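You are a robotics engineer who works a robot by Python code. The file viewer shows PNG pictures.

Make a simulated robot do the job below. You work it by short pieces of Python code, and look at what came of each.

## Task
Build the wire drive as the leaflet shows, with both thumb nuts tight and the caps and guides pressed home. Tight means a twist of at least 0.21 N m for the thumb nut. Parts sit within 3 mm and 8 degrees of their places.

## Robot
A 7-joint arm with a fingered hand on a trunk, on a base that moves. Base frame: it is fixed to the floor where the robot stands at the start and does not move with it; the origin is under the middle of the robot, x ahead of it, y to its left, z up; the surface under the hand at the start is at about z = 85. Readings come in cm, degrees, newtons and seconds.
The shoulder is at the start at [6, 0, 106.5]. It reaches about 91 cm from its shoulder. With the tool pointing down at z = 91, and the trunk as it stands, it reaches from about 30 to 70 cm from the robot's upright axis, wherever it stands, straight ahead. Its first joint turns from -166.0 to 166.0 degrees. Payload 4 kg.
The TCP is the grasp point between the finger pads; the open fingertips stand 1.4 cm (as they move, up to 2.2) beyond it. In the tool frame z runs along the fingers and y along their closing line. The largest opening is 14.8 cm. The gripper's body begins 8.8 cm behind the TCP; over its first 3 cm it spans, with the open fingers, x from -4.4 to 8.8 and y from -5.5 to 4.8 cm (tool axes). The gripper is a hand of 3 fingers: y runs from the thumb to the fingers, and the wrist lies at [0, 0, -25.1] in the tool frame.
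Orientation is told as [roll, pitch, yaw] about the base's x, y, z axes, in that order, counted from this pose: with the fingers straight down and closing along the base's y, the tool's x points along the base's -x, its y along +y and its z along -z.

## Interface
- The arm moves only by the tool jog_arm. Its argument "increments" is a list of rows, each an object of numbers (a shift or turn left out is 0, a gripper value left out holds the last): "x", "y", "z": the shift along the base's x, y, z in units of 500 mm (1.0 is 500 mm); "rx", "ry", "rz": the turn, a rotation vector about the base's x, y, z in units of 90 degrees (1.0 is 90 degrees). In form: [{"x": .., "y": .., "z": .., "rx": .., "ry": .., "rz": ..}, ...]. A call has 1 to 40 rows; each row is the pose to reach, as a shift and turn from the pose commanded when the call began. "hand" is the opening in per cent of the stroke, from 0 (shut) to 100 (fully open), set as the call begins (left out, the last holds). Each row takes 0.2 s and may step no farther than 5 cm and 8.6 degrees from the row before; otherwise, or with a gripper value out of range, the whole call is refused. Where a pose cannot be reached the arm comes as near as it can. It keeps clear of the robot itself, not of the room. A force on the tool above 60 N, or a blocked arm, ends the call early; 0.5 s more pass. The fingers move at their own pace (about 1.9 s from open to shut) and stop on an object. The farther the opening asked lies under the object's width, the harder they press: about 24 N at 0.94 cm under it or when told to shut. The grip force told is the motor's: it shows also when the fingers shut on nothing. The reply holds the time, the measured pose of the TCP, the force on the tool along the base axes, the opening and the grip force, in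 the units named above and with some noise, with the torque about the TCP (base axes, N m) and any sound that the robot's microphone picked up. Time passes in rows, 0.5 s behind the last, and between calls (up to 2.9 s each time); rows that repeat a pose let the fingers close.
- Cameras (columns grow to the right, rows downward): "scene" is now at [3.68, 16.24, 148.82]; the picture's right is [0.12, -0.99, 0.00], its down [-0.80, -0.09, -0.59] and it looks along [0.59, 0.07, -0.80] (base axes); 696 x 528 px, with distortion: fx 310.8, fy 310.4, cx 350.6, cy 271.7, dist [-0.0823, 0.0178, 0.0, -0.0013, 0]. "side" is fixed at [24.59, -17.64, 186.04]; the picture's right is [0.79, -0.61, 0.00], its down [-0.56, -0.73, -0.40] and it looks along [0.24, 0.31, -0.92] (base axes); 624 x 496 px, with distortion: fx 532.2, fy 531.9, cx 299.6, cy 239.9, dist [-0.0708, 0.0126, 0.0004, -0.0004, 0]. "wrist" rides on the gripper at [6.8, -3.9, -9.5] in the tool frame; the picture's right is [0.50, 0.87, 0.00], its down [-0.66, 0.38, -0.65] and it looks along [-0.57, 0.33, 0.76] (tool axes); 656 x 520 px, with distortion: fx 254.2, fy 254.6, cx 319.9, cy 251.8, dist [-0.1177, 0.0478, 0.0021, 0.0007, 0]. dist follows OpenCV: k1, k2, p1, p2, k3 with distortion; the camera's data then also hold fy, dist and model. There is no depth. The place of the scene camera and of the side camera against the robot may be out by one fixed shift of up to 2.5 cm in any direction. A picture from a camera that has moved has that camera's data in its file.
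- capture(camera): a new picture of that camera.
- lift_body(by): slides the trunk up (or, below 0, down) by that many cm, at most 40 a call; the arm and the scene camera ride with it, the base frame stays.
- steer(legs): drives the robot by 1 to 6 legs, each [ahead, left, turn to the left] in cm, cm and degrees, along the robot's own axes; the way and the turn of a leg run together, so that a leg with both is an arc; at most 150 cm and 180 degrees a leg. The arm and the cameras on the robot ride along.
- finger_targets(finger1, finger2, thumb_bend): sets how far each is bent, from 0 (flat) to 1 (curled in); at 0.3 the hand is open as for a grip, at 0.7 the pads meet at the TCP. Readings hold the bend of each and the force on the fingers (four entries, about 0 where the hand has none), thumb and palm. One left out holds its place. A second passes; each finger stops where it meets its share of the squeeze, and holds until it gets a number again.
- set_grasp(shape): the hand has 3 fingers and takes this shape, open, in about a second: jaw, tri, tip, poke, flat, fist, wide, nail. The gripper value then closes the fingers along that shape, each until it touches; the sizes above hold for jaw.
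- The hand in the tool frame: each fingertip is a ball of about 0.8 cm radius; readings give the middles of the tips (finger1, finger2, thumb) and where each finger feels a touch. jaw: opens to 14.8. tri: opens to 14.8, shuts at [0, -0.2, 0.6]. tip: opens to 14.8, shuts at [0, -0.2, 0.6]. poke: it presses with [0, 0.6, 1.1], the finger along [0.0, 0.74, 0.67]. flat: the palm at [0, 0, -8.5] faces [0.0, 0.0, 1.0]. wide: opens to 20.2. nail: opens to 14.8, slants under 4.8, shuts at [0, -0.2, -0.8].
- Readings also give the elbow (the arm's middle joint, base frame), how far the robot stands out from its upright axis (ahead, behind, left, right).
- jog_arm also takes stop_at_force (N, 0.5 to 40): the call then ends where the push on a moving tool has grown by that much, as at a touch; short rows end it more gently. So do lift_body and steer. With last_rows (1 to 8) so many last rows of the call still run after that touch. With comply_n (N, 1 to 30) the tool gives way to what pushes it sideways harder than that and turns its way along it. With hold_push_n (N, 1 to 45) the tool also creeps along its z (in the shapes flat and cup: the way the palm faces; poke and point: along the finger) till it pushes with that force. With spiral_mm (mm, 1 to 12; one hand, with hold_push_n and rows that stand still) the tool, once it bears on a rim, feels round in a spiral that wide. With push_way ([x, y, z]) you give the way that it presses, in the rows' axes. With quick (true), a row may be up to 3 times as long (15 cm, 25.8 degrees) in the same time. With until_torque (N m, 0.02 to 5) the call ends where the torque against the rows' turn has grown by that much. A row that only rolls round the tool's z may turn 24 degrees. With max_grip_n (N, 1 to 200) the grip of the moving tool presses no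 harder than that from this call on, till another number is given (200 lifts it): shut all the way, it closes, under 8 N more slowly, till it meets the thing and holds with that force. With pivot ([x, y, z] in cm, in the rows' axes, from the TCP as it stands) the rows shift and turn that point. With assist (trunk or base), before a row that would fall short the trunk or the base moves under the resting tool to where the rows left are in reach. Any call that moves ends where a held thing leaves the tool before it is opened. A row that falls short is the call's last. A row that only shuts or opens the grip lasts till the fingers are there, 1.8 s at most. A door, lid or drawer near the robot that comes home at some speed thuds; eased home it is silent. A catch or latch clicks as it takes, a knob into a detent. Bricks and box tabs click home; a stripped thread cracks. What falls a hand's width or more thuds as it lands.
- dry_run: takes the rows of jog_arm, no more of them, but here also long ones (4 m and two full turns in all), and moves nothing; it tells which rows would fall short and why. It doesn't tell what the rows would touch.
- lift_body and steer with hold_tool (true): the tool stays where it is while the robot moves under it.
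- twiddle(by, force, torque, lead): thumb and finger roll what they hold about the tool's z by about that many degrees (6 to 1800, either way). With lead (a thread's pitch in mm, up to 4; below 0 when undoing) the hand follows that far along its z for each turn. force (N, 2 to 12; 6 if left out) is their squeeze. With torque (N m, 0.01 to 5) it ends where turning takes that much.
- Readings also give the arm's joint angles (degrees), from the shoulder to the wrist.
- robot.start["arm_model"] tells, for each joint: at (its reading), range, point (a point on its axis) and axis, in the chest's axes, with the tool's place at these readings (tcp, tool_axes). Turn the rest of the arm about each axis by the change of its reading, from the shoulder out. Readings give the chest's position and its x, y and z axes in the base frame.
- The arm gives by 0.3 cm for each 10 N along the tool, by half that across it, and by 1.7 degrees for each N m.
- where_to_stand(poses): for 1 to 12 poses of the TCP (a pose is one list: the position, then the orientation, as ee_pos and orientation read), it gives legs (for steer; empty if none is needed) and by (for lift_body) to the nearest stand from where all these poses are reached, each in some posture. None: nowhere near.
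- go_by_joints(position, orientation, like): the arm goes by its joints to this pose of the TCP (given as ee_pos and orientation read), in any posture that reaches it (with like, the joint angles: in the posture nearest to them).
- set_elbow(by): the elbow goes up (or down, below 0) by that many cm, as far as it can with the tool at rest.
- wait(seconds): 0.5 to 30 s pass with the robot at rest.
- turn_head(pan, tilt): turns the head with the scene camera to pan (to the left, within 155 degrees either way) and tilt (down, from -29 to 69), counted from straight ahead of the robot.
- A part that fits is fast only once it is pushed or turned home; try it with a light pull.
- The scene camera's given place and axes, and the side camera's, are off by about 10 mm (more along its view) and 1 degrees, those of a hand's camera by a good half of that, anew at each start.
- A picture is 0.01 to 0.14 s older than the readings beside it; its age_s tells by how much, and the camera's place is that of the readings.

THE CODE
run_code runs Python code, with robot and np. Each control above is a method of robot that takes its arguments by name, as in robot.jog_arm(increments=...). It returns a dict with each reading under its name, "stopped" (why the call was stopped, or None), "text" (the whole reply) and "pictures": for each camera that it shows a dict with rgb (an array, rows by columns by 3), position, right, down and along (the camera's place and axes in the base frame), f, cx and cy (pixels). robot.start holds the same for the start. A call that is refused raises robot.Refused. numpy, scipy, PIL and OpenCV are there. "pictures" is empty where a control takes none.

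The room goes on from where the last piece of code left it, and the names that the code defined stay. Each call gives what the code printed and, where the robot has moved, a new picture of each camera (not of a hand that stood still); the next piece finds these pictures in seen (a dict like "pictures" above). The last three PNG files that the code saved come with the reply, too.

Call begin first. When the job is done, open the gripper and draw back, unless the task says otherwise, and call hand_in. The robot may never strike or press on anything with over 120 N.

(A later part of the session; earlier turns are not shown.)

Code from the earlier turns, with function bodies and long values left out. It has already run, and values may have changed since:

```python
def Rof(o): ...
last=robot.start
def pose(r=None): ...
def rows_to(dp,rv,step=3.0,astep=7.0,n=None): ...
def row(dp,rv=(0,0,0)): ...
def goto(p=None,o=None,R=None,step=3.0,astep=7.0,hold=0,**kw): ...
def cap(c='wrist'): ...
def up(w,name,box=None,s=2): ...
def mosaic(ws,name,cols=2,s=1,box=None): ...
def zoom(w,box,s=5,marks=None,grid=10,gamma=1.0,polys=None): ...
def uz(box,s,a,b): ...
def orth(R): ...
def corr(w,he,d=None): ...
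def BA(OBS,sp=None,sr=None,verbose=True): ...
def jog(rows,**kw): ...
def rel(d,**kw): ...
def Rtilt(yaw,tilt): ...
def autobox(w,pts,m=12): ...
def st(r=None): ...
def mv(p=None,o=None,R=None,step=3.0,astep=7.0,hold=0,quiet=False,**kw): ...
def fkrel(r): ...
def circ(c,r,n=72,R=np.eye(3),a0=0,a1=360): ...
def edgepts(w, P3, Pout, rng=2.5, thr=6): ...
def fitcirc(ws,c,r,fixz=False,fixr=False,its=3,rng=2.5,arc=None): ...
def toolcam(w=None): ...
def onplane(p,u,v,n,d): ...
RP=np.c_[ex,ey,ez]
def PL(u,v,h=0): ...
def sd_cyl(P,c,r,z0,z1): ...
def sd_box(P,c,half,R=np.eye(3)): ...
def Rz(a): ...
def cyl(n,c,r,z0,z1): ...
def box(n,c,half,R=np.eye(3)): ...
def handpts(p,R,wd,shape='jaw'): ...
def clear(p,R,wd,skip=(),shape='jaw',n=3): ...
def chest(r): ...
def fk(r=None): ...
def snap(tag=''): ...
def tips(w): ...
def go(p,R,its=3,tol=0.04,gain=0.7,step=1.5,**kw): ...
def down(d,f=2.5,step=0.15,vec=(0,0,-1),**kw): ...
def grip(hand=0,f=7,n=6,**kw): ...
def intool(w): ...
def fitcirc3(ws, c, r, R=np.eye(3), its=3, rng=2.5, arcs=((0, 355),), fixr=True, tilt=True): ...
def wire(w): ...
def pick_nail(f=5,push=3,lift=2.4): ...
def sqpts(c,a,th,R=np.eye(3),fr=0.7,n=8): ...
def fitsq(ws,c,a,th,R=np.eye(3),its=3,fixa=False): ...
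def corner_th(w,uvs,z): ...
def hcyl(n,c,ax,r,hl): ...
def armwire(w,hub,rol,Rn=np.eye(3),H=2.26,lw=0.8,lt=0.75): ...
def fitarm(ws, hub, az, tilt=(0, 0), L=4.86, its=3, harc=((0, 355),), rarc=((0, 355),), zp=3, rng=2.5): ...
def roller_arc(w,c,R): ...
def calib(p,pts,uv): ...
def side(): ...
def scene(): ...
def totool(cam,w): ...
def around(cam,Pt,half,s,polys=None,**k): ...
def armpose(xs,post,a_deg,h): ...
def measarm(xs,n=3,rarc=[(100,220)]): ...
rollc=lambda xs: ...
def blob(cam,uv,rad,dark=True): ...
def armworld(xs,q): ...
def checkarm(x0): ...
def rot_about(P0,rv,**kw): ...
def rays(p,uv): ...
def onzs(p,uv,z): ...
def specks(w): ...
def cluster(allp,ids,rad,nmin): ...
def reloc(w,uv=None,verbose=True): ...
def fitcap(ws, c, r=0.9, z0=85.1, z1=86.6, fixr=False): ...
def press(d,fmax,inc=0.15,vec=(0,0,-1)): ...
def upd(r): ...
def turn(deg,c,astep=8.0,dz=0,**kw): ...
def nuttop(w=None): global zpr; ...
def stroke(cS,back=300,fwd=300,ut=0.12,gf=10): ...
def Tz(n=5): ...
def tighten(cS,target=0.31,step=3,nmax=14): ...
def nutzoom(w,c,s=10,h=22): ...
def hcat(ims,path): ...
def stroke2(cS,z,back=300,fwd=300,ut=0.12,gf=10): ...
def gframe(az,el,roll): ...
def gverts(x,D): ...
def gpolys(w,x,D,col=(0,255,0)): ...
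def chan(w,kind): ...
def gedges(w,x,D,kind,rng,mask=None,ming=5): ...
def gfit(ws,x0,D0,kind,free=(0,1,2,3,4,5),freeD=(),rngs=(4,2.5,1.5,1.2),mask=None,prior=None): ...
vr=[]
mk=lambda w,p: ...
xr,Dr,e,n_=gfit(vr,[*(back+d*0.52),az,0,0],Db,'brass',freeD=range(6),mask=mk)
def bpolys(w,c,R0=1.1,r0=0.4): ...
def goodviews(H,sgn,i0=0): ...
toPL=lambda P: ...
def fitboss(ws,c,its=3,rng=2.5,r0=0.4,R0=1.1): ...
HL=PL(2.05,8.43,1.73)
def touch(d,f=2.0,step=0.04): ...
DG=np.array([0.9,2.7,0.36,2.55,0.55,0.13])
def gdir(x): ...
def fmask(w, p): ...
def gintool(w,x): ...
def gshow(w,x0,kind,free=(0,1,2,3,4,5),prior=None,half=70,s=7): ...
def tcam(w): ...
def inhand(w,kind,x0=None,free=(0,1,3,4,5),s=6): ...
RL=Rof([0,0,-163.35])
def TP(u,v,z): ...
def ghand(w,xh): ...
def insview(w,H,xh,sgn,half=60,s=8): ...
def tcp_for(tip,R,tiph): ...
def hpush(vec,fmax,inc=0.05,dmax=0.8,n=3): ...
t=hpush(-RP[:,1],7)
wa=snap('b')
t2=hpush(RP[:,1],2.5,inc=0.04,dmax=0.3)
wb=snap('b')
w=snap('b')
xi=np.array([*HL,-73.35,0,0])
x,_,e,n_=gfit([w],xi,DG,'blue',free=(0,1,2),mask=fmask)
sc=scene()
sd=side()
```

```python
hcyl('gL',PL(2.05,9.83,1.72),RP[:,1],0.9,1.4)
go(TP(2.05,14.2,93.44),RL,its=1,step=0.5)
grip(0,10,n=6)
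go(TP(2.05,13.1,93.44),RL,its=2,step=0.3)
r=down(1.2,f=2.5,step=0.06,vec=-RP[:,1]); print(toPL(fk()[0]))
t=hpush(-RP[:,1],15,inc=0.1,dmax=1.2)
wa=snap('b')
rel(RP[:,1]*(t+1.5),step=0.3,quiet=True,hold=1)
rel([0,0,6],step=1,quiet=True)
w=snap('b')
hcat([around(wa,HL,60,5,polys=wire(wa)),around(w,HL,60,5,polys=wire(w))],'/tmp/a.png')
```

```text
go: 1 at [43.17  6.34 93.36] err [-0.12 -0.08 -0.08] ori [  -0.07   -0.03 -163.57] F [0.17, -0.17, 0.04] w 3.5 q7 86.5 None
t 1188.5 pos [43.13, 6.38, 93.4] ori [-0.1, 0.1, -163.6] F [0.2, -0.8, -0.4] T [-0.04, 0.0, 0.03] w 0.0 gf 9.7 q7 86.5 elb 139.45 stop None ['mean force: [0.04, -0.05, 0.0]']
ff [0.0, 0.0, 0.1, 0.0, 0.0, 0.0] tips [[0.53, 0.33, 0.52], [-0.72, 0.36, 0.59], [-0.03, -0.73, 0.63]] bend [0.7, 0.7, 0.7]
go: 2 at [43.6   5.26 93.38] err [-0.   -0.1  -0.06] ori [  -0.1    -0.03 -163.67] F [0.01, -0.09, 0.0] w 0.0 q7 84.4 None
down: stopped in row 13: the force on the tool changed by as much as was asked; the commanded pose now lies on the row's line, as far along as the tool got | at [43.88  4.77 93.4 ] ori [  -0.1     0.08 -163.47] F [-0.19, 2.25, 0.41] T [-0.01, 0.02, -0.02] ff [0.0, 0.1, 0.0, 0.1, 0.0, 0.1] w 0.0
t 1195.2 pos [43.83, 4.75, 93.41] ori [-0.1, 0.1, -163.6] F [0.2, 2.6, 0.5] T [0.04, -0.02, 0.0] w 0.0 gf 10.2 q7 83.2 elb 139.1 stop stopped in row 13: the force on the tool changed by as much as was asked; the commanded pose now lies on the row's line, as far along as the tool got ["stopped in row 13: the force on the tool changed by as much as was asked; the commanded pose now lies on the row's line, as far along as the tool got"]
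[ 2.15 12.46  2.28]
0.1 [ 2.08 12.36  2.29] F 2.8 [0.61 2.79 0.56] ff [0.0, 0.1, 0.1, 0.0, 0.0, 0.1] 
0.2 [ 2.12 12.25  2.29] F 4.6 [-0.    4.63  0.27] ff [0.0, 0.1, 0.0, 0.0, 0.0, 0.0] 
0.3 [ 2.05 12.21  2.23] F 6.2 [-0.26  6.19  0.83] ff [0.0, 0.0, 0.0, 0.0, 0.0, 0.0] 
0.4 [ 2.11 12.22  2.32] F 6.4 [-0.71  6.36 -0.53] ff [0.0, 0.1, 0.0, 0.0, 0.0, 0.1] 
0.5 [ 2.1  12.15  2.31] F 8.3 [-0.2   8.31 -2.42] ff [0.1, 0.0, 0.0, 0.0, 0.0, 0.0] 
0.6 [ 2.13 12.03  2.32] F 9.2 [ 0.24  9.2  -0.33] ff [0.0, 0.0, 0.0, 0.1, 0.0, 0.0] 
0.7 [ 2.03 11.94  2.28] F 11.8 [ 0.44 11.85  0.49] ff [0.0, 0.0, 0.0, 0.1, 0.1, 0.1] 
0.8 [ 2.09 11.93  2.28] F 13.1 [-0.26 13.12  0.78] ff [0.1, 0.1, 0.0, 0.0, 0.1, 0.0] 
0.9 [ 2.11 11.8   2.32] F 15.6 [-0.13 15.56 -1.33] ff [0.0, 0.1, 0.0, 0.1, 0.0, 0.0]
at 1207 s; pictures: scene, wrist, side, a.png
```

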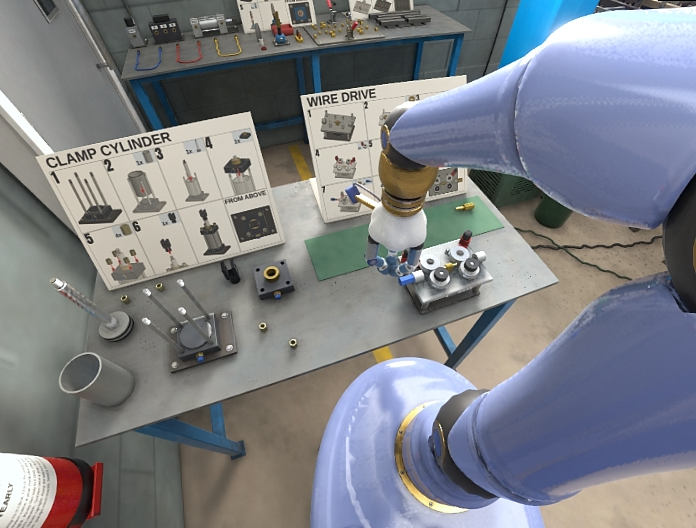

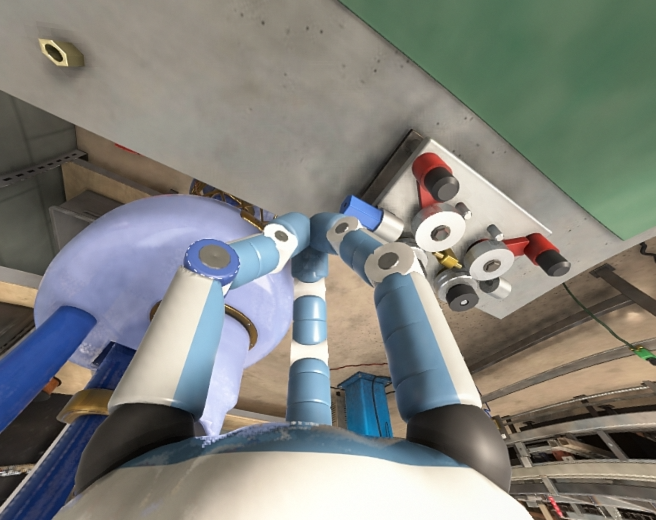

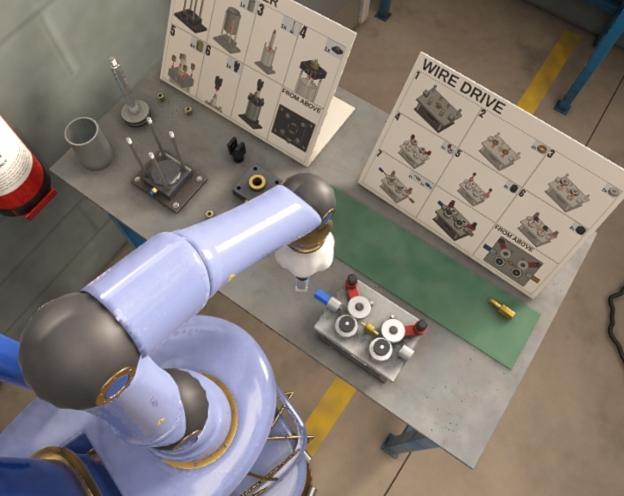

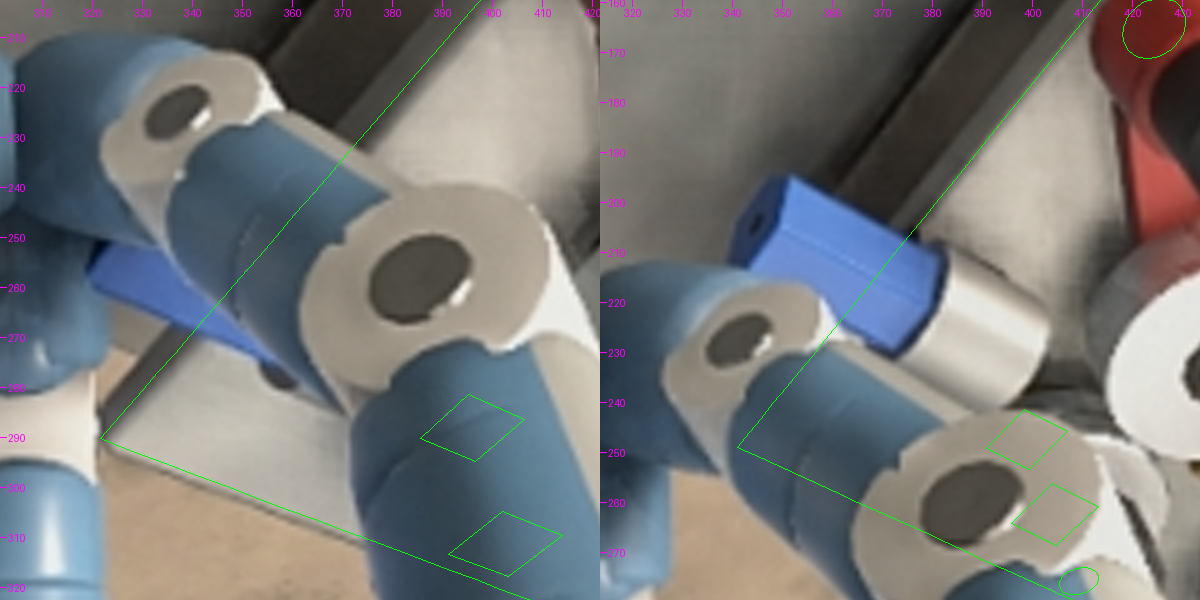

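```python
DG=np.array([0.9,2.8,0.36,2.55,0.55,0.13])
mk=lambda w,p: fmask(w,p)
xr2,_,e,n_=gfit(vr,[*xr[:2],86.15,103,0,0],DG,'brass',free=(0,1,3),mask=mk); print(xr2,e,n_)
pr=xr2[:3]-1.6*gdir(xr2); R=Rof([0,0,xr2[3]-90]); print(pr,clear([pr[0],pr[1],86.8],R,3.7))
mv([52,2,102],o=[0,0,-110],step=2,quiet=True,hand=25)
mv([62,-10,101],o=[0,0,-40],step=2,quiet=True)
mv([pr[0]-0.5,pr[1],94],R=R,step=1.5,quiet=True)
go([pr[0],pr[1],88.6],R,its=2)
w=snap('r')
x,_,e,n_=gfit([w],xr2,DG,'brass',free=(0,1,3),mask=fmask); print(x,e,n_)
hcat([around(w,x[:3],60,7,polys=gpolys(w,x,DG))],'/tmp/a.png'); print(last['elbow'],last['joint angles'])
```

```text
[ 71.42 -18.89  86.15 101.79   0.     0.  ] 0.42044736412439754 372
[ 71.75 -20.46  86.15] [(3.17, 'leaflet'), (9.76, 'ped'), (10.76, 'plate')]
go: 2 at [ 71.66 -20.52  88.56] err [-0.08 -0.06 -0.04] ori [-0.12 -0.08 11.71] F [0.01, 0.01, -0.39] w 3.66 q7 -113.0 None
[ 71.5  -18.86  86.15 101.74   0.     0.  ] 0.46577467475459944 124
[40.75, -13.22, 121.58] [28.5, 56.2, 19.4, 56.5, -17.2, 69.6, -113.0]
at 1219 s; pictures: scene, wrist, side, a.png
```

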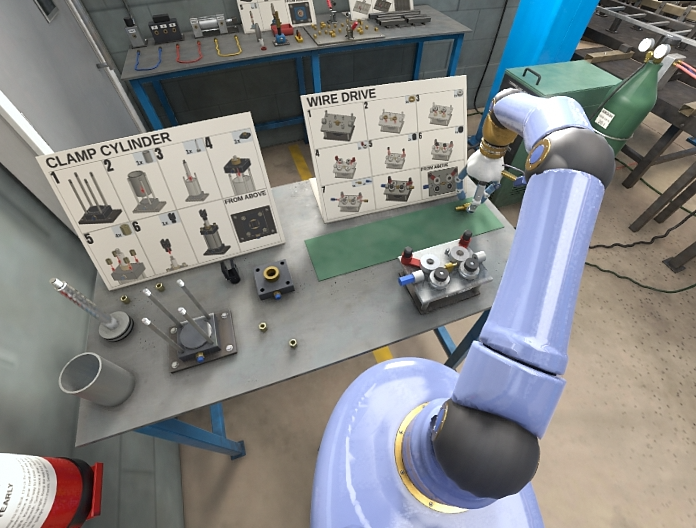

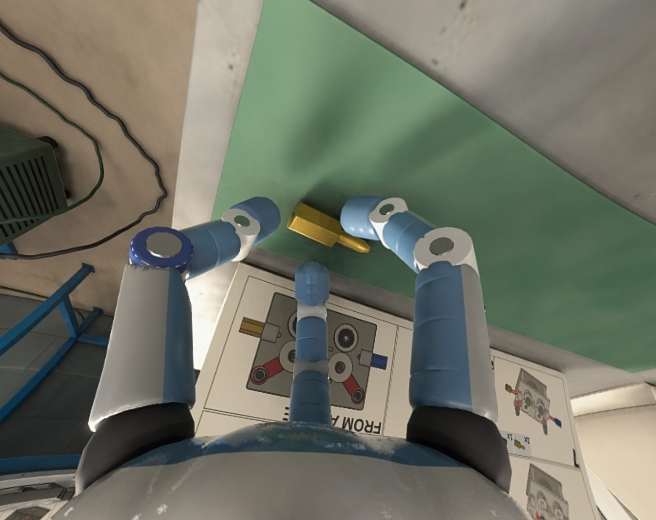

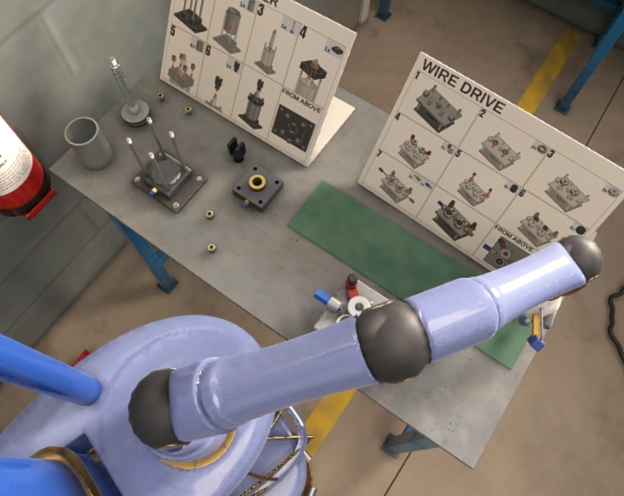

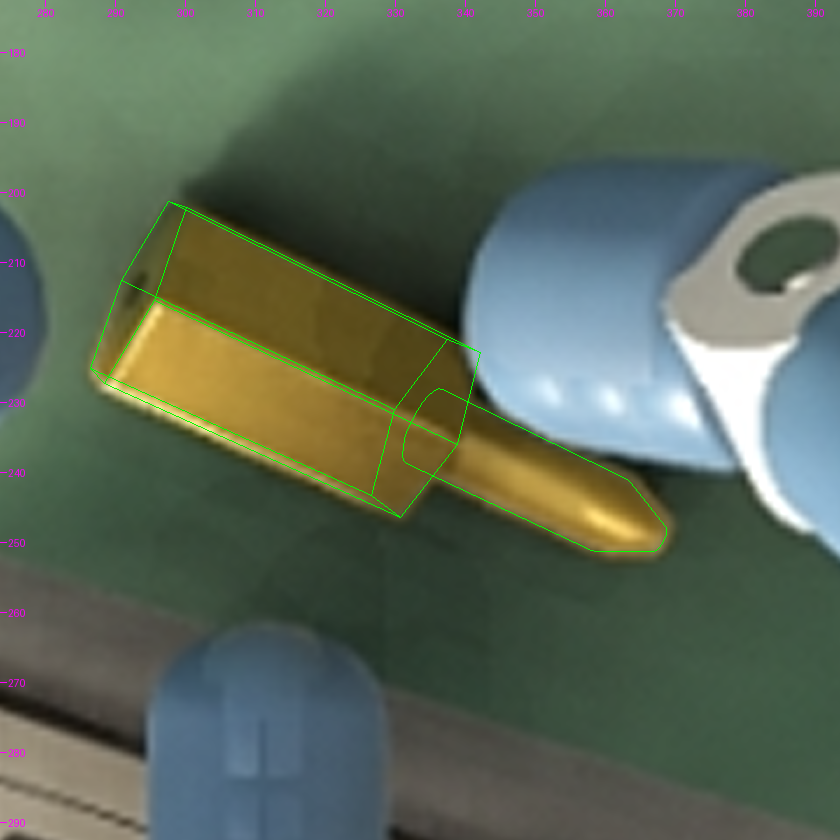

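```python
R=Rof([0,0,11.75]); pr=x[:3]-1.6*gdir(x); print(pr)
go([pr[0],pr[1],87.35],R,its=3,step=0.4,gain=0.6)
r=down(1.0,f=2.5,step=0.05)
w0=snap('r'); xh,I=inhand(w0,'brass',x0=[0,1.6,-0.68,90,0,0],free=(0,1,3),s=8); I.save('/tmp/a.png'); print(w0['tp'],last['mean force'])
```

```text
[ 71.82 -20.42  86.15]
go: 3 at [ 71.83 -20.52  87.26] err [ 0.01 -0.09 -0.09] ori [-0.06  0.01 11.72] F [-0.02, -0.06, 0.37] w 3.66 q7 -112.9 None
down: stopped in row 13: the force on the tool changed by as much as was asked; the commanded pose now lies on the row's line, as far along as the tool got | at [ 71.87 -20.48  86.89] ori [-0.11 -0.1  11.74] F [-0.16, 0.15, 0.93] T [0.03, -0.02, -0.02] ff [0.1, 0.9, 0.0, 0.0, 0.1, 0.0] w 3.67
t 1227.1 pos [71.8, -20.46, 86.8] ori [-0.1, 0.0, 11.6] F [-0.2, 0.2, 0.9] T [0.0, -0.02, 0.0] w 3.75 gf 0.0 q7 -112.8 elb 120.67 stop stopped in row 13: the force on the tool changed by as much as was asked; the commanded pose now lies on the row's line, as far along as the tool got ['touch: [[2.13, 1.28, 1.49], -, -]', "stopped in row 13: the force on the tool changed by as much as was asked; the commanded pose now lies on the row's line, as far along as the tool got"]
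inhand [ 0.02  1.7  -0.68 90.7   0.    0.  ] e 0.31 175 tip [-0.01  4.25 -0.68] px [373.84 266.2 ] ff [0.2, 0.3, 0.0, 0.1, 0.0, 0.0] [None, [-2.19, 1.29, 1.45], None]
[ 71.87 -20.48  86.89] [-0.35, -0.31, 0.33]
at 1228 s; pictures: scene, wrist, side, a.png
```

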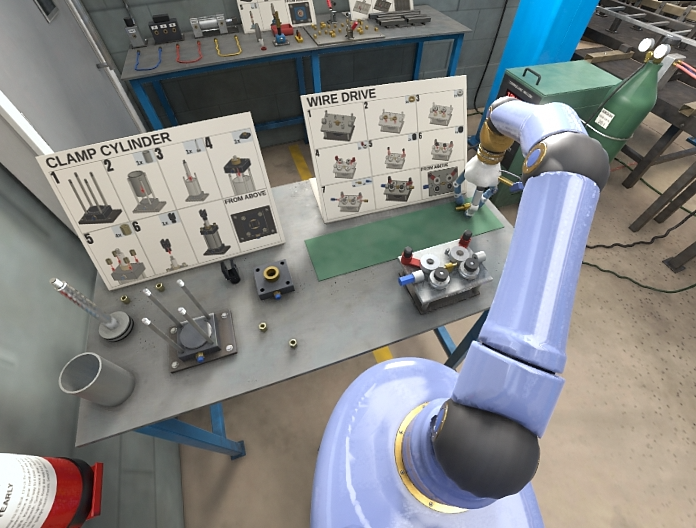

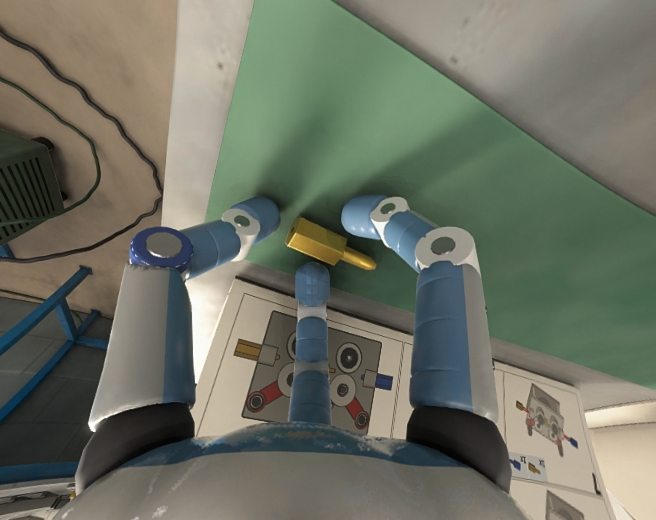

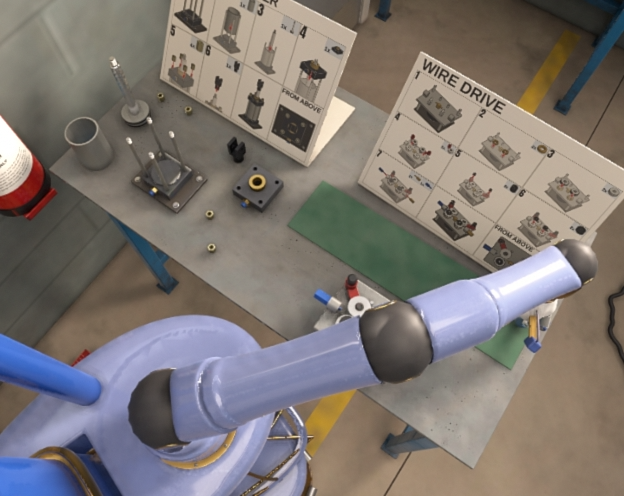

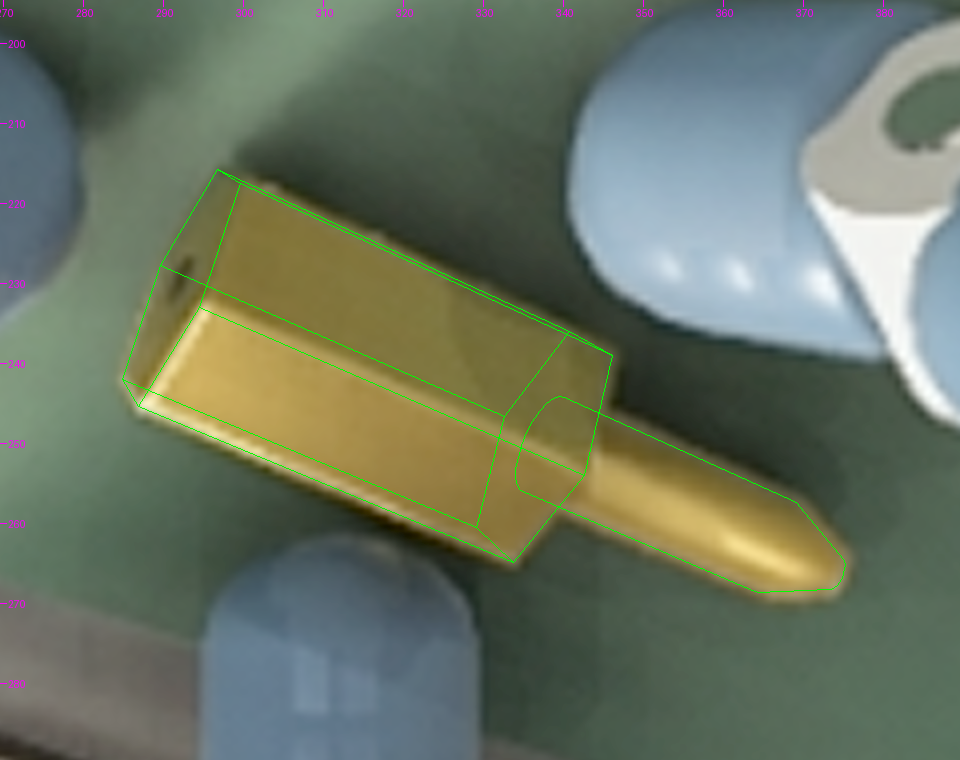

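```python
rel(gdir(x)*0.1,quiet=True,hold=1)
grip(0,6.5,n=9)
w1=snap('r'); X0=[0,1.6,-0.70,90,0,0]
ims=[inhand(w1,'brass',x0=X0,s=3.6)[1]]
rel([0,0,0.6],step=0.15,quiet=True)
w2=snap('r'); ims.append(inhand(w2,'brass',x0=X0,s=3.6)[1])
upd(robot.wait(seconds=5)); w3=snap('r'); ims.append(inhand(w3,'brass',x0=X0,s=3.6)[1])
hcat(ims,'/tmp/a.png'); print(w1['tp'],w2['tp'],last['mean force'])
```

```text
t 1231.1 pos [71.89, -20.37, 86.87] ori [-0.1, 0.0, 11.6] F [1.0, 0.3, 2.1] T [-0.03, -0.05, 0.02] w 1.51 gf 6.2 q7 -112.7 elb 120.67 stop None ['mean force: [0.72, 0.23, 1.66]', 'touch: [[0.85, 0.85, 0.8], [-0.9, 0.91, 0.85], [0.05, -0.89, 0.54]]']
ff [5.5, 6.0, 0.0, 0.0, 5.9, 0.0] tips [[1.43, 0.98, 0.58], [-1.53, 0.78, 0.54], [0.0, -1.42, 0.56]] bend [0.65, 0.65, 0.66]
inhand [ 0.04  1.96 -0.7  88.85 -0.19  4.07] e 0.19 76 tip [ 0.09  4.51 -0.71] px [376.17 268.53] ff [5.5, 6.1, 0.0, 0.1, 5.9, 0.1] [[0.89, 0.85, 0.8], [-0.91, 0.91, 0.83], [-0.02, -0.97, 0.57]]
inhand [-0.06  1.6  -0.7  88.07 -4.78  1.55] e 0.06 26 tip [ 0.03  4.14 -0.91] px [371.49 263.3 ] ff [4.6, 4.4, 0.0, 0.0, 3.1, 0.0] [[0.83, 0.75, 0.79], [-0.82, 0.81, 0.81], [-0.06, -0.63, 0.66]]
inhand [-0.04  1.68 -0.7  91.69  1.53  6.07] e 0.13 29 tip [-0.11  4.23 -0.63] px [374.83 265.64] ff [5.8, 5.3, 0.0, 0.0, 2.3, 0.0] [[0.77, 0.84, 0.87], [-0.79, 0.84, 0.91], [-0.01, -0.55, 0.63]]
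[ 71.85 -20.35  86.84] [ 71.78 -20.46  87.47] [-0.23, -0.18, 0.02]
at 1239 s; pictures: scene, wrist, side, a.png
```

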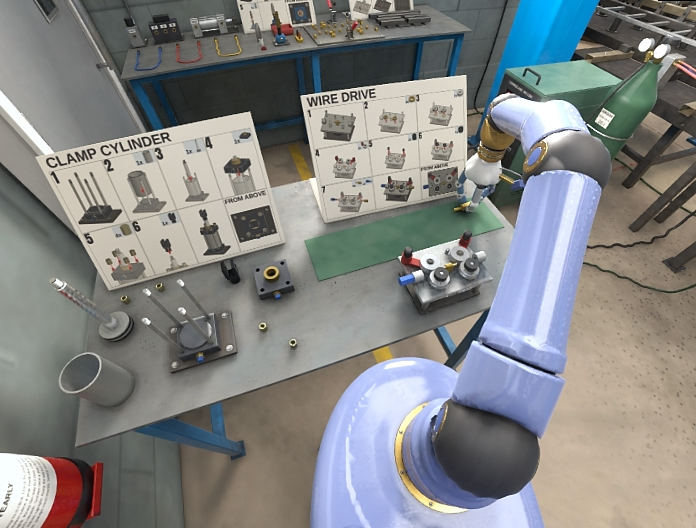

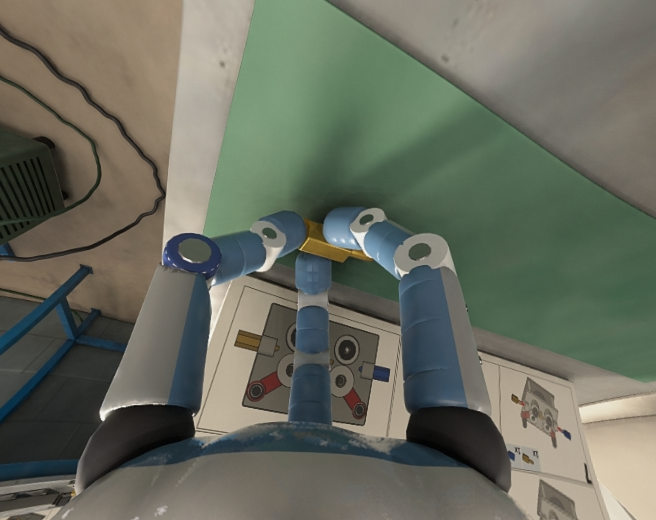

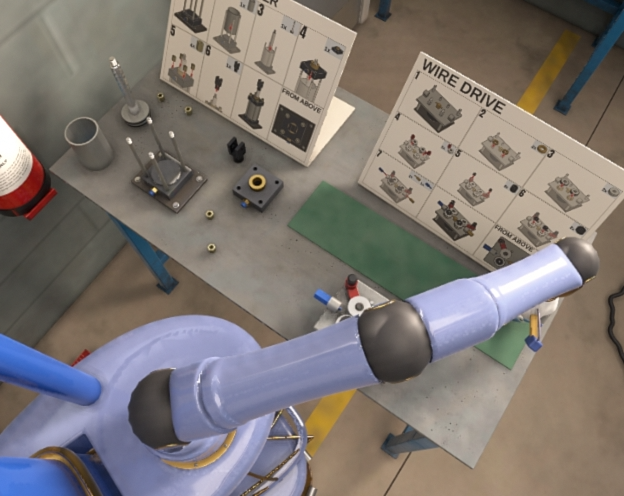

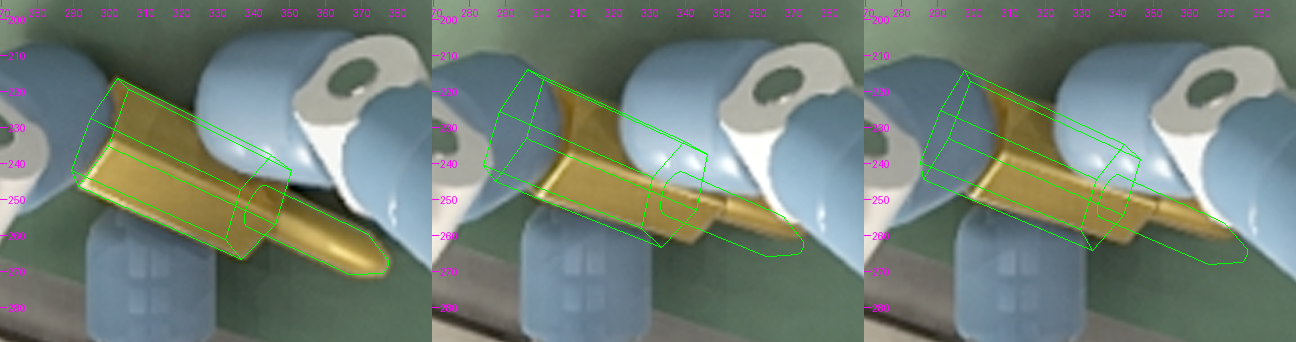

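```python
r=down(0.6,f=2.5,step=0.06)
jog([row([0,0,0])]*5,hand=26); st()
rel([0,0,0.25],quiet=True,hold=1)
w=snap('r')
x,_,e,n_=gfit([w],[*(x[:3]+0.6*gdir(x)),x[3],0,0],DG,'brass',free=(0,1,3),mask=fmask,rngs=(6,4,2.5,1.5,1.2)); print(x,e,n_,w['tp'])
hcat([around(w,x[:3],60,7,polys=gpolys(w,x,DG))],'/tmp/a.png')
```

```text
down: stopped in row 5: the force on the tool changed by as much as was asked; the commanded pose now lies on the row's line, as far along as the tool got | at [ 71.79 -20.36  87.39] ori [-0.04 -0.04 11.79] F [-0.18, -0.49, 1.33] T [0.02, 0.01, 0.03] ff [6.4, 5.5, 0.0, 0.0, 2.3, 0.0] w 1.64
t 1240.3 pos [71.78, -20.34, 87.37] ori [0.0, 0.1, 11.7] F [0.2, 0.1, 0.1] T [0.05, -0.01, 0.0] w 1.64 gf 6.7 q7 -112.8 elb 120.92 stop stopped in row 5: the force on the tool changed by as much as was asked; the commanded pose now lies on the row's line, as far along as the tool got ['touch: [[0.82, 0.79, 0.79], [-0.81, 0.83, 0.75], [0.0, -0.5, 0.56]]', "stopped in row 5: the force on the tool changed by as much as was asked; the commanded pose now lies on the row's line, as far along as the tool got"]
t 1242.9 pos [71.71, -20.3, 87.16] ori [0.0, 0.0, 11.7] F [0.5, -0.2, -0.6] T [0.0, 0.01, -0.02] w 3.85 gf 0.1 q7 -112.7 elb 120.92 stop None ['mean force: [-0.05, -0.3, 0.36]']
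[ 71.39 -18.24  86.15 101.44   0.     0.  ] 0.29655256816658526 147 [ 71.81 -20.29  87.52]
at 1244 s; pictures: scene, wrist, side, a.png
```

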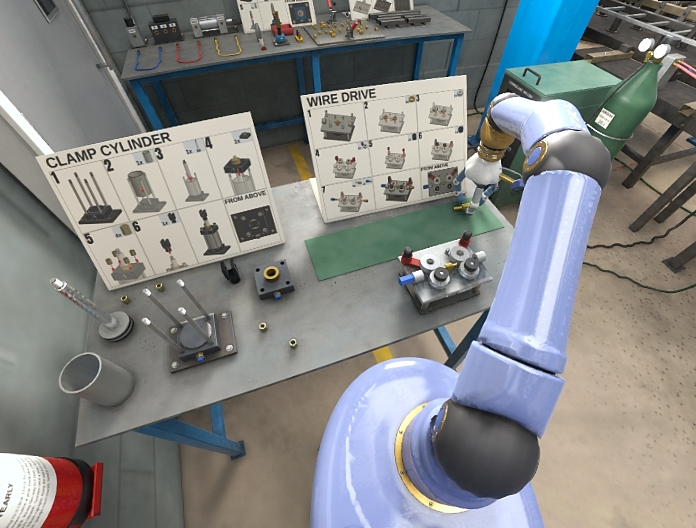

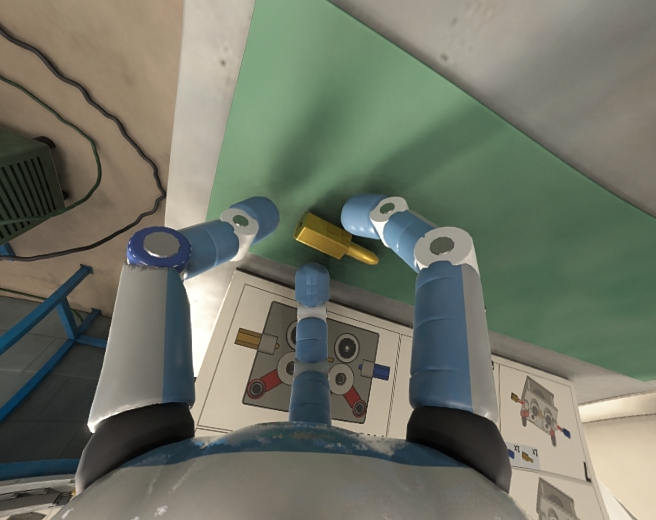

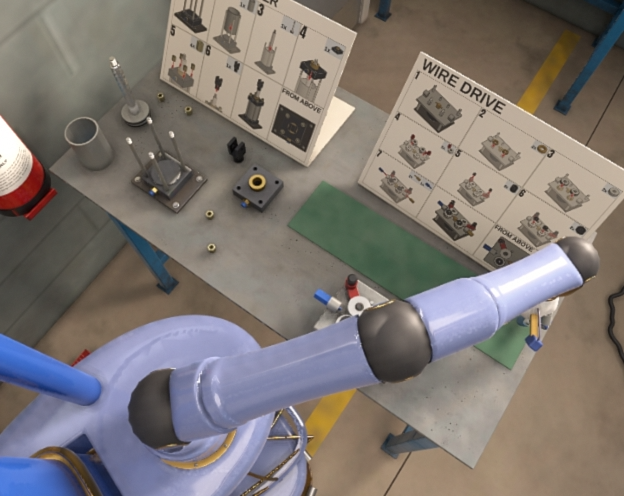

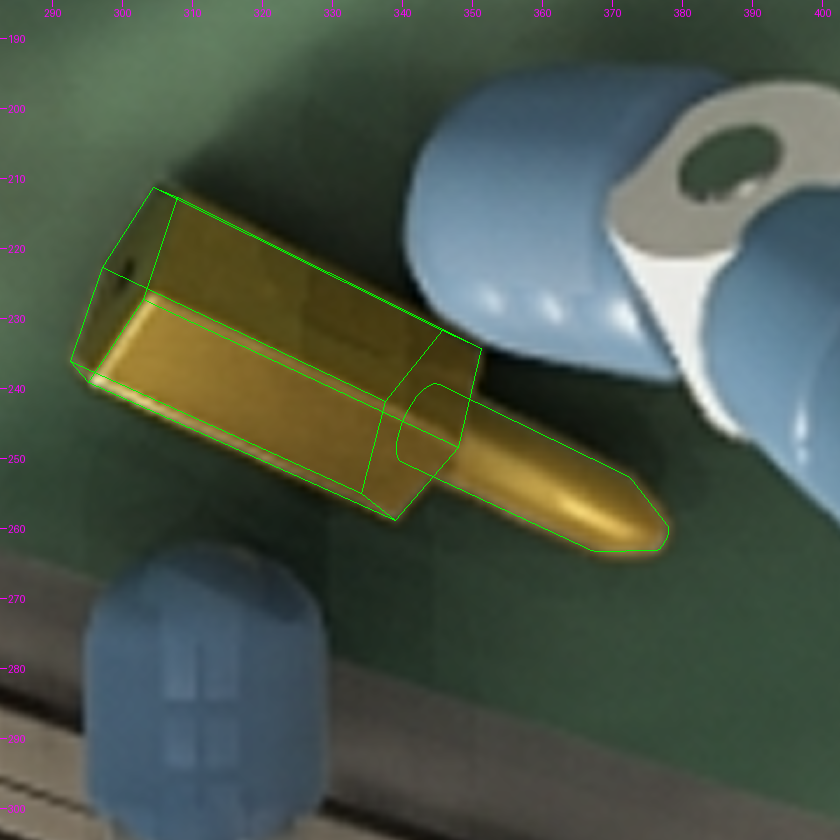

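```python
R=Rof([0,0,x[3]-90]); pr=x[:3]-1.62*gdir(x); print(pr)
go([pr[0],pr[1],87.3],R,its=3,step=0.2,gain=0.6)
r=down(1.0,f=2.5,step=0.05)
rel([0,0,0.03],quiet=True,hold=1)
def ft(**k):
    r=upd(robot.finger_targets(**k)); r2=upd(robot.wait(seconds=0.5))
    print(k,'bend',r2['bend'],'ff',r2['finger forces'],'tips',r2['fingertips'],'touch',r2.get('touch'),'F',r2['mean force'],r['stopped'])
    return r2
ft(finger1=0.62,finger2=0.62,thumb_bend=0.62)
w0=snap('r'); xh,I=inhand(w0,'brass',x0=[0,1.6,-0.70,90,0,0],free=(0,1,3),s=8); I.save('/tmp/a.png'); print(w0['tp'])
```

```text
[ 71.72 -19.83  86.15]
go: 3 at [ 71.68 -19.81  87.27] err [-0.04  0.02 -0.03] ori [-0.13  0.02 11.3 ] F [0.04, 0.28, -0.01] w 3.85 q7 -111.7 None
down: stopped in row 13: the force on the tool changed by as much as was asked; the commanded pose now lies on the row's line, as far along as the tool got | at [ 71.71 -19.89  86.85] ori [-0.16 -0.1  11.29] F [-0.13, 0.2, 0.6] T [0.0, 0.02, 0.02] ff [0.3, 0.0, 0.0, 0.0, 0.1, 0.1] w 3.92
t 1251.9 pos [71.73, -19.84, 86.79] ori [-0.1, -0.1, 11.3] F [-0.4, -0.2, -0.2] T [0.01, 0.01, 0.01] w 3.87 gf 0.2 q7 -111.7 elb 121.06 stop stopped in row 13: the force on the tool changed by as much as was asked; the commanded pose now lies on the row's line, as far along as the tool got ['touch: [[2.09, 1.49, 1.56], -, -]', "stopped in row 13: the force on the tool changed by as much as was asked; the commanded pose now lies on the row's line, as far along as the tool got"]
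{'finger1': 0.62, 'finger2': 0.62, 'thumb_bend': 0.62} bend [0.62, 0.62, 0.62] ff [0.2, 0.0, 0.1, 0.0, 0.0, 0.0] tips [[1.88, 1.08, 0.58], [-2.05, 1.13, 0.63], [0.01, -2.21, 0.61]] touch None F [-0.15, 0.05, 0.27] None
inhand [ 0.08  1.65 -0.7  89.45  0.    0.  ] e 0.29 114 tip [ 0.1  4.2 -0.7] px [372.05 266.92] ff [0.2, 0.0, 0.0, 0.0, 0.1, 0.0] None
[ 71.65 -19.86  86.8 ]
at 1255 s; pictures: scene, wrist, side, a.png
```

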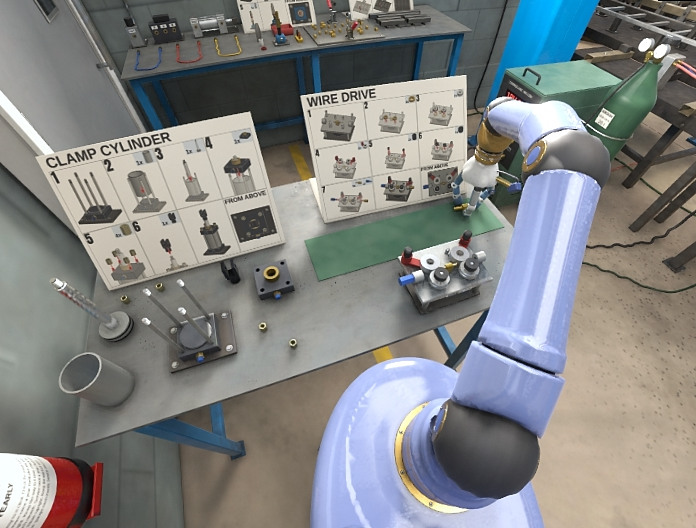

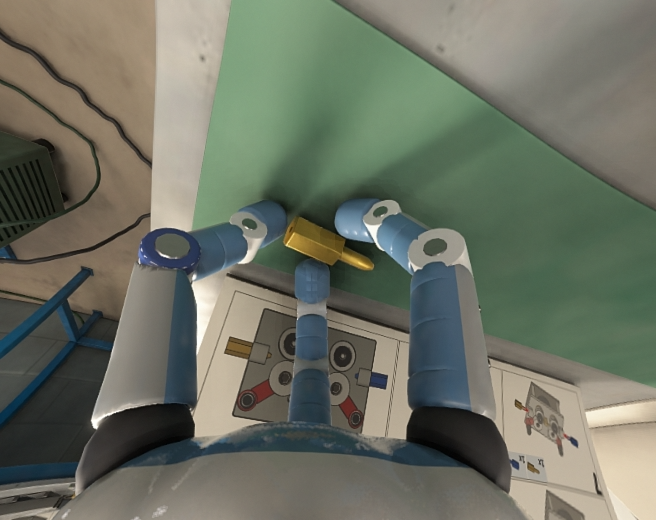

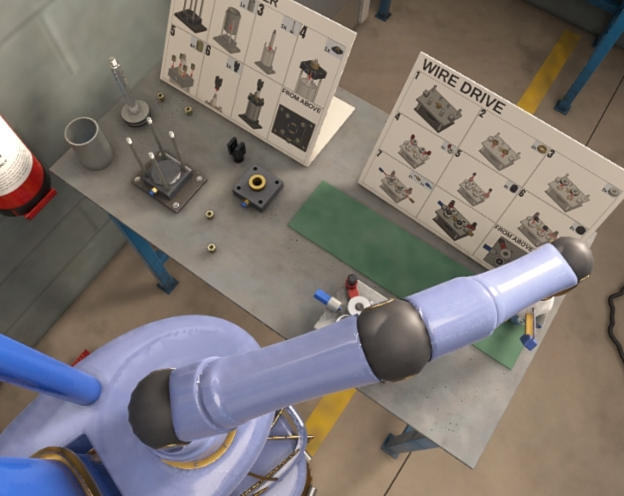

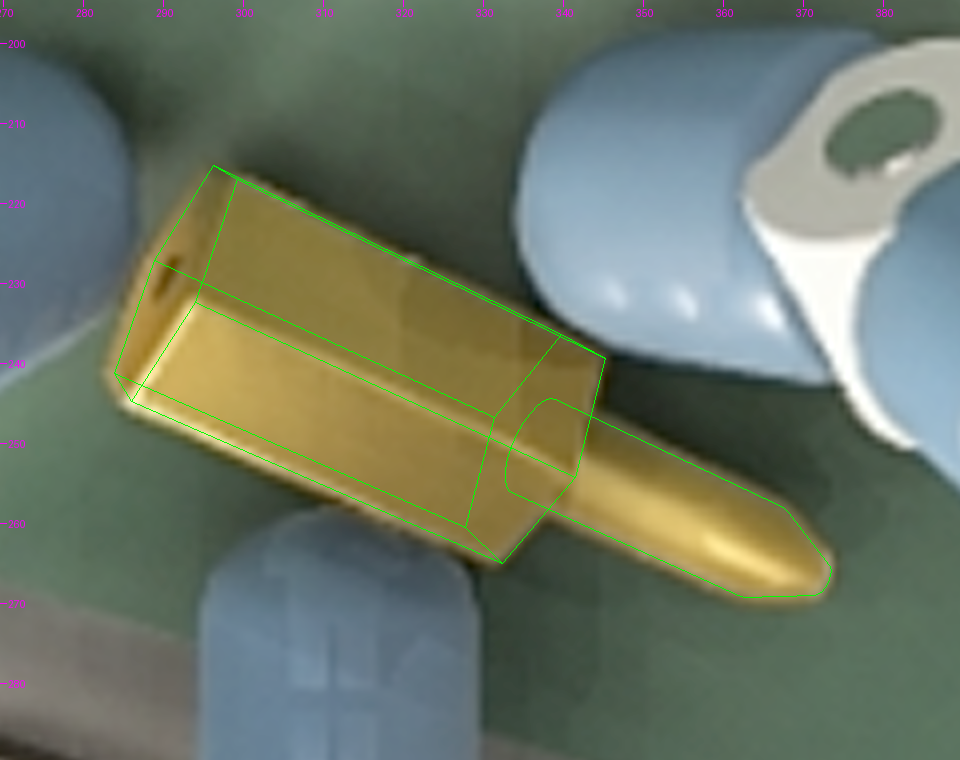

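```python
ft(finger1=0.634,finger2=0.634,thumb_bend=0.635)
for b in (0.644,0.652,0.66,0.668):
    r=ft(finger1=b,finger2=b)
    if min(r['finger forces'][:2])>5.0: break
w1=snap('r'); xh,I=inhand(w1,'brass',x0=[0,1.6,-0.70,90,0,0],free=(0,1,3),s=8); I.save('/tmp/a.png'); print(w1['tp']); print(last['text'])
```

```text
{'finger1': 0.634, 'finger2': 0.634, 'thumb_bend': 0.635} bend [0.63, 0.63, 0.62] ff [0.2, 0.0, 0.0, 0.1, 0.0, 0.1] tips [[1.75, 1.09, 0.65], [-1.82, 1.09, 0.62], [0.01, -2.05, 0.61]] touch None F [-0.02, -0.14, 0.44] None
{'finger1': 0.644, 'finger2': 0.644} bend [0.64, 0.64, 0.62] ff [0.3, 0.3, 0.0, 0.0, 0.0, 0.0] tips [[1.67, 0.99, 0.59], [-1.63, 1.07, 0.63], [0.01, -2.05, 0.61]] touch None F [-0.22, 0.41, -0.16] None
{'finger1': 0.652, 'finger2': 0.652} bend [0.64, 0.64, 0.62] ff [2.6, 2.1, 0.0, 0.0, 0.1, 0.0] tips [[1.66, 0.85, 0.58], [-1.46, 1.0, 0.62], [0.01, -2.05, 0.61]] touch [[1.11, 0.92, 1.05], [-0.91, 0.93, 0.82], None] F [0.42, 0.49, 1.21] None
{'finger1': 0.66, 'finger2': 0.66} bend [0.64, 0.65, 0.62] ff [4.0, 3.9, 0.0, 0.0, 0.2, 0.0] tips [[1.46, 0.87, 0.69], [-1.45, 0.8, 0.65], [0.01, -2.05, 0.61]] touch [[1.01, 0.84, 1.05], [-0.97, 0.88, 0.91], None] F [-0.47, 0.76, 2.62] None
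{'finger1': 0.668, 'finger2': 0.668} bend [0.64, 0.64, 0.62] ff [1.4, 0.8, 0.0, 0.0, 0.0, 0.0] tips [[1.7, 0.92, 0.63], [-1.63, 0.97, 0.68], [0.01, -2.05, 0.61]] touch [[1.05, 1.0, 1.01], [-1.02, 0.89, 0.78], None] F [-0.11, -0.06, 0.88] None
inhand [ 0.01  1.52 -0.7  89.46  0.    0.  ] e 0.29 110 tip [ 0.03  4.07 -0.7 ] px [370.96 265.4 ] ff [1.5, 0.8, 0.1, 0.0, 0.0, 0.0] [[1.0, 0.99, 0.97], [-0.89, 0.86, 0.74], None]
[ 71.7  -19.79  86.84]
time: 1262.9
ee_pos: [71.66, -19.93, 86.8]
orientation: [-0.1, 0.0, 11.2]
ft_force: [0.4, -0.3, 0.0]
mean force: [-0.06, 0.04, 0.92]
wrist_torque: [0.05, 0.01, -0.02]
grip_width: 1.89
grip_force: 1.1
shape: fingers
bend: [0.64, 0.64, 0.62]
finger forces: [1.5, 0.8, 0.1, 0.0, 0.0, 0.0]
fingertips: [[1.7, 0.92, 0.63], [-1.63, 0.97, 0.68], [0.01, -2.05, 0.61]]
touch: [[1.0, 0.99, 0.97], [-0.89, 0.86, 0.74], -]
joint angles: [27.9, 56.9, 19.1, 58.2, -17.4, 67.3, -111.6]
elbow: [41.11, -12.93, 121.44]
trunk travel left (down, up): [-49.2, 9.8]
robot x, y, heading: [8.21, 0.12, -0.2]
stands out: [68.8, 32.3, 32.8, 27.2]
chest position: [7.97, 0.0, 105.81]
chest axes: [[1.0, 0.0, -0.0001], [0.0, 1.0, 0.0], [0.0001, 0.0, 1.0]]
head pan, tilt: [-3.1, 54.9]
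at 1263 s; pictures: scene, wrist, side, a.png
```

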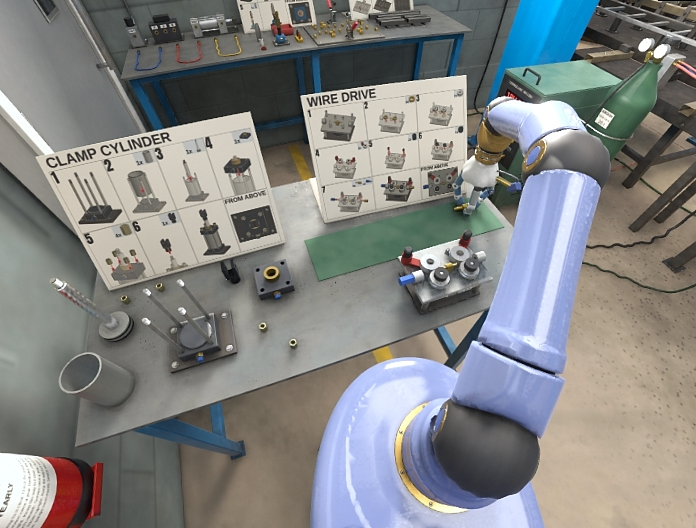

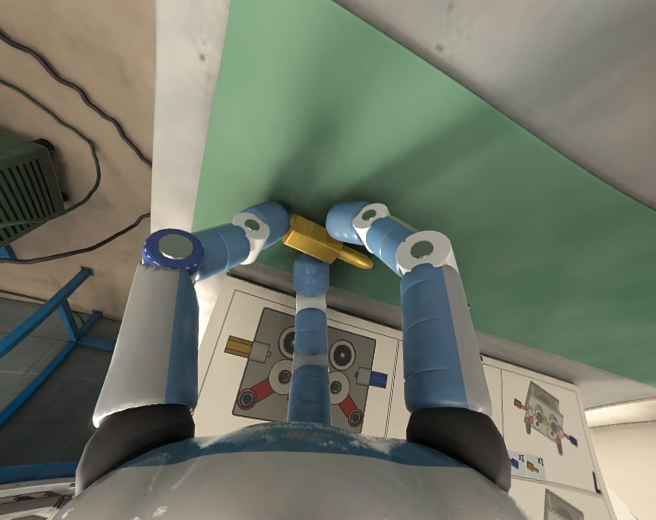

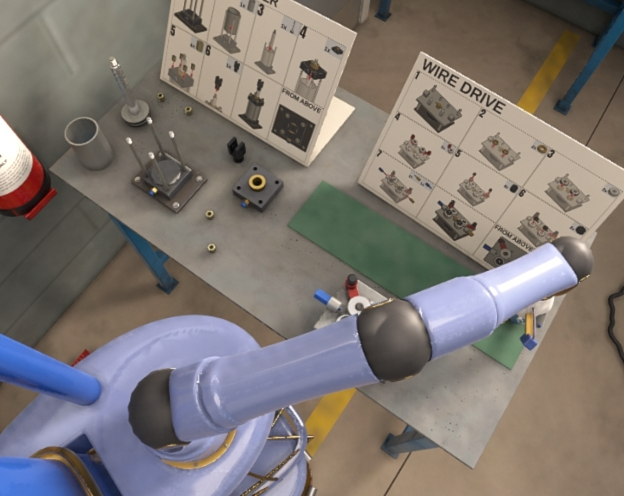

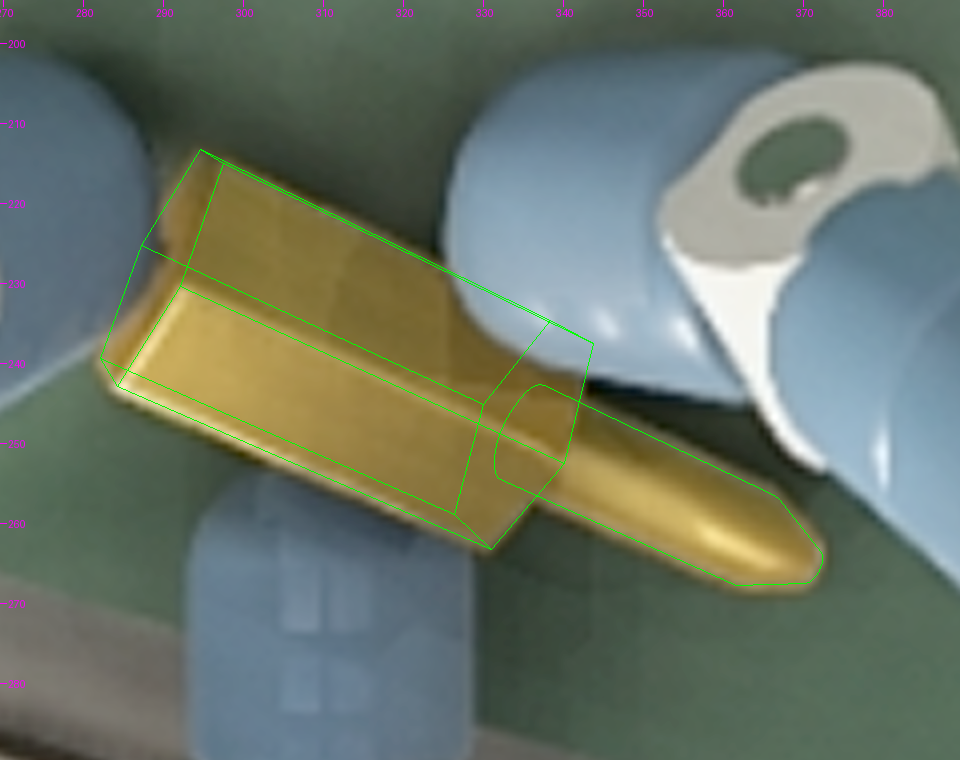

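```python
r=jog([row([0,0,0])]*2,max_grip_n=24); print(r['shape'],r['bend'],r['finger forces'])
for b in (0.652,0.66,0.667):
    r=ft(finger1=b,finger2=b)
    if min(r['finger forces'][:2])>5.0: break
w1=snap('r'); xh,I=inhand(w1,'brass',x0=[0,1.5,-0.70,90,0,0],free=(0,1,3),s=8); I.save('/tmp/a.png'); print(w1['tp'])
```

```text
fingers [0.64, 0.64, 0.62] [0.6, 0.3, 0.0, 0.0, 0.1, 0.0]
{'finger1': 0.652, 'finger2': 0.652} bend [0.65, 0.65, 0.62] ff [2.2, 3.4, 0.0, 0.0, 0.0, 0.0] tips [[1.58, 0.73, 0.51], [-1.55, 1.0, 0.62], [0.01, -2.05, 0.61]] touch [[0.93, 0.92, 0.68], [-0.87, 0.93, 0.78], None] F [0.4, 0.57, 0.78] None
{'finger1': 0.66, 'finger2': 0.66} bend [0.66, 0.65, 0.62] ff [6.2, 6.8, 0.1, 0.1, 1.0, 0.0] tips [[1.38, 0.73, 0.69], [-1.66, 0.56, 0.73], [-0.01, -2.17, 0.63]] touch [[0.75, 0.8, 0.9], [-0.95, 0.49, 0.91], [-0.01, -1.54, 0.59]] F [-0.14, 1.8, 3.34] None
inhand [ 0.06  1.31 -0.7  91.23  0.    0.  ] e 0.29 87 tip [ 0.    3.86 -0.7 ] px [368.49 263.76] ff [6.1, 6.7, 0.0, 0.0, 0.9, 0.1] [[0.82, 0.74, 0.97], [-1.05, 0.52, 0.9], [0.01, -1.53, 0.6]]
[ 71.68 -19.81  86.98]
at 1267 s; pictures: scene, wrist, side, a.png
```

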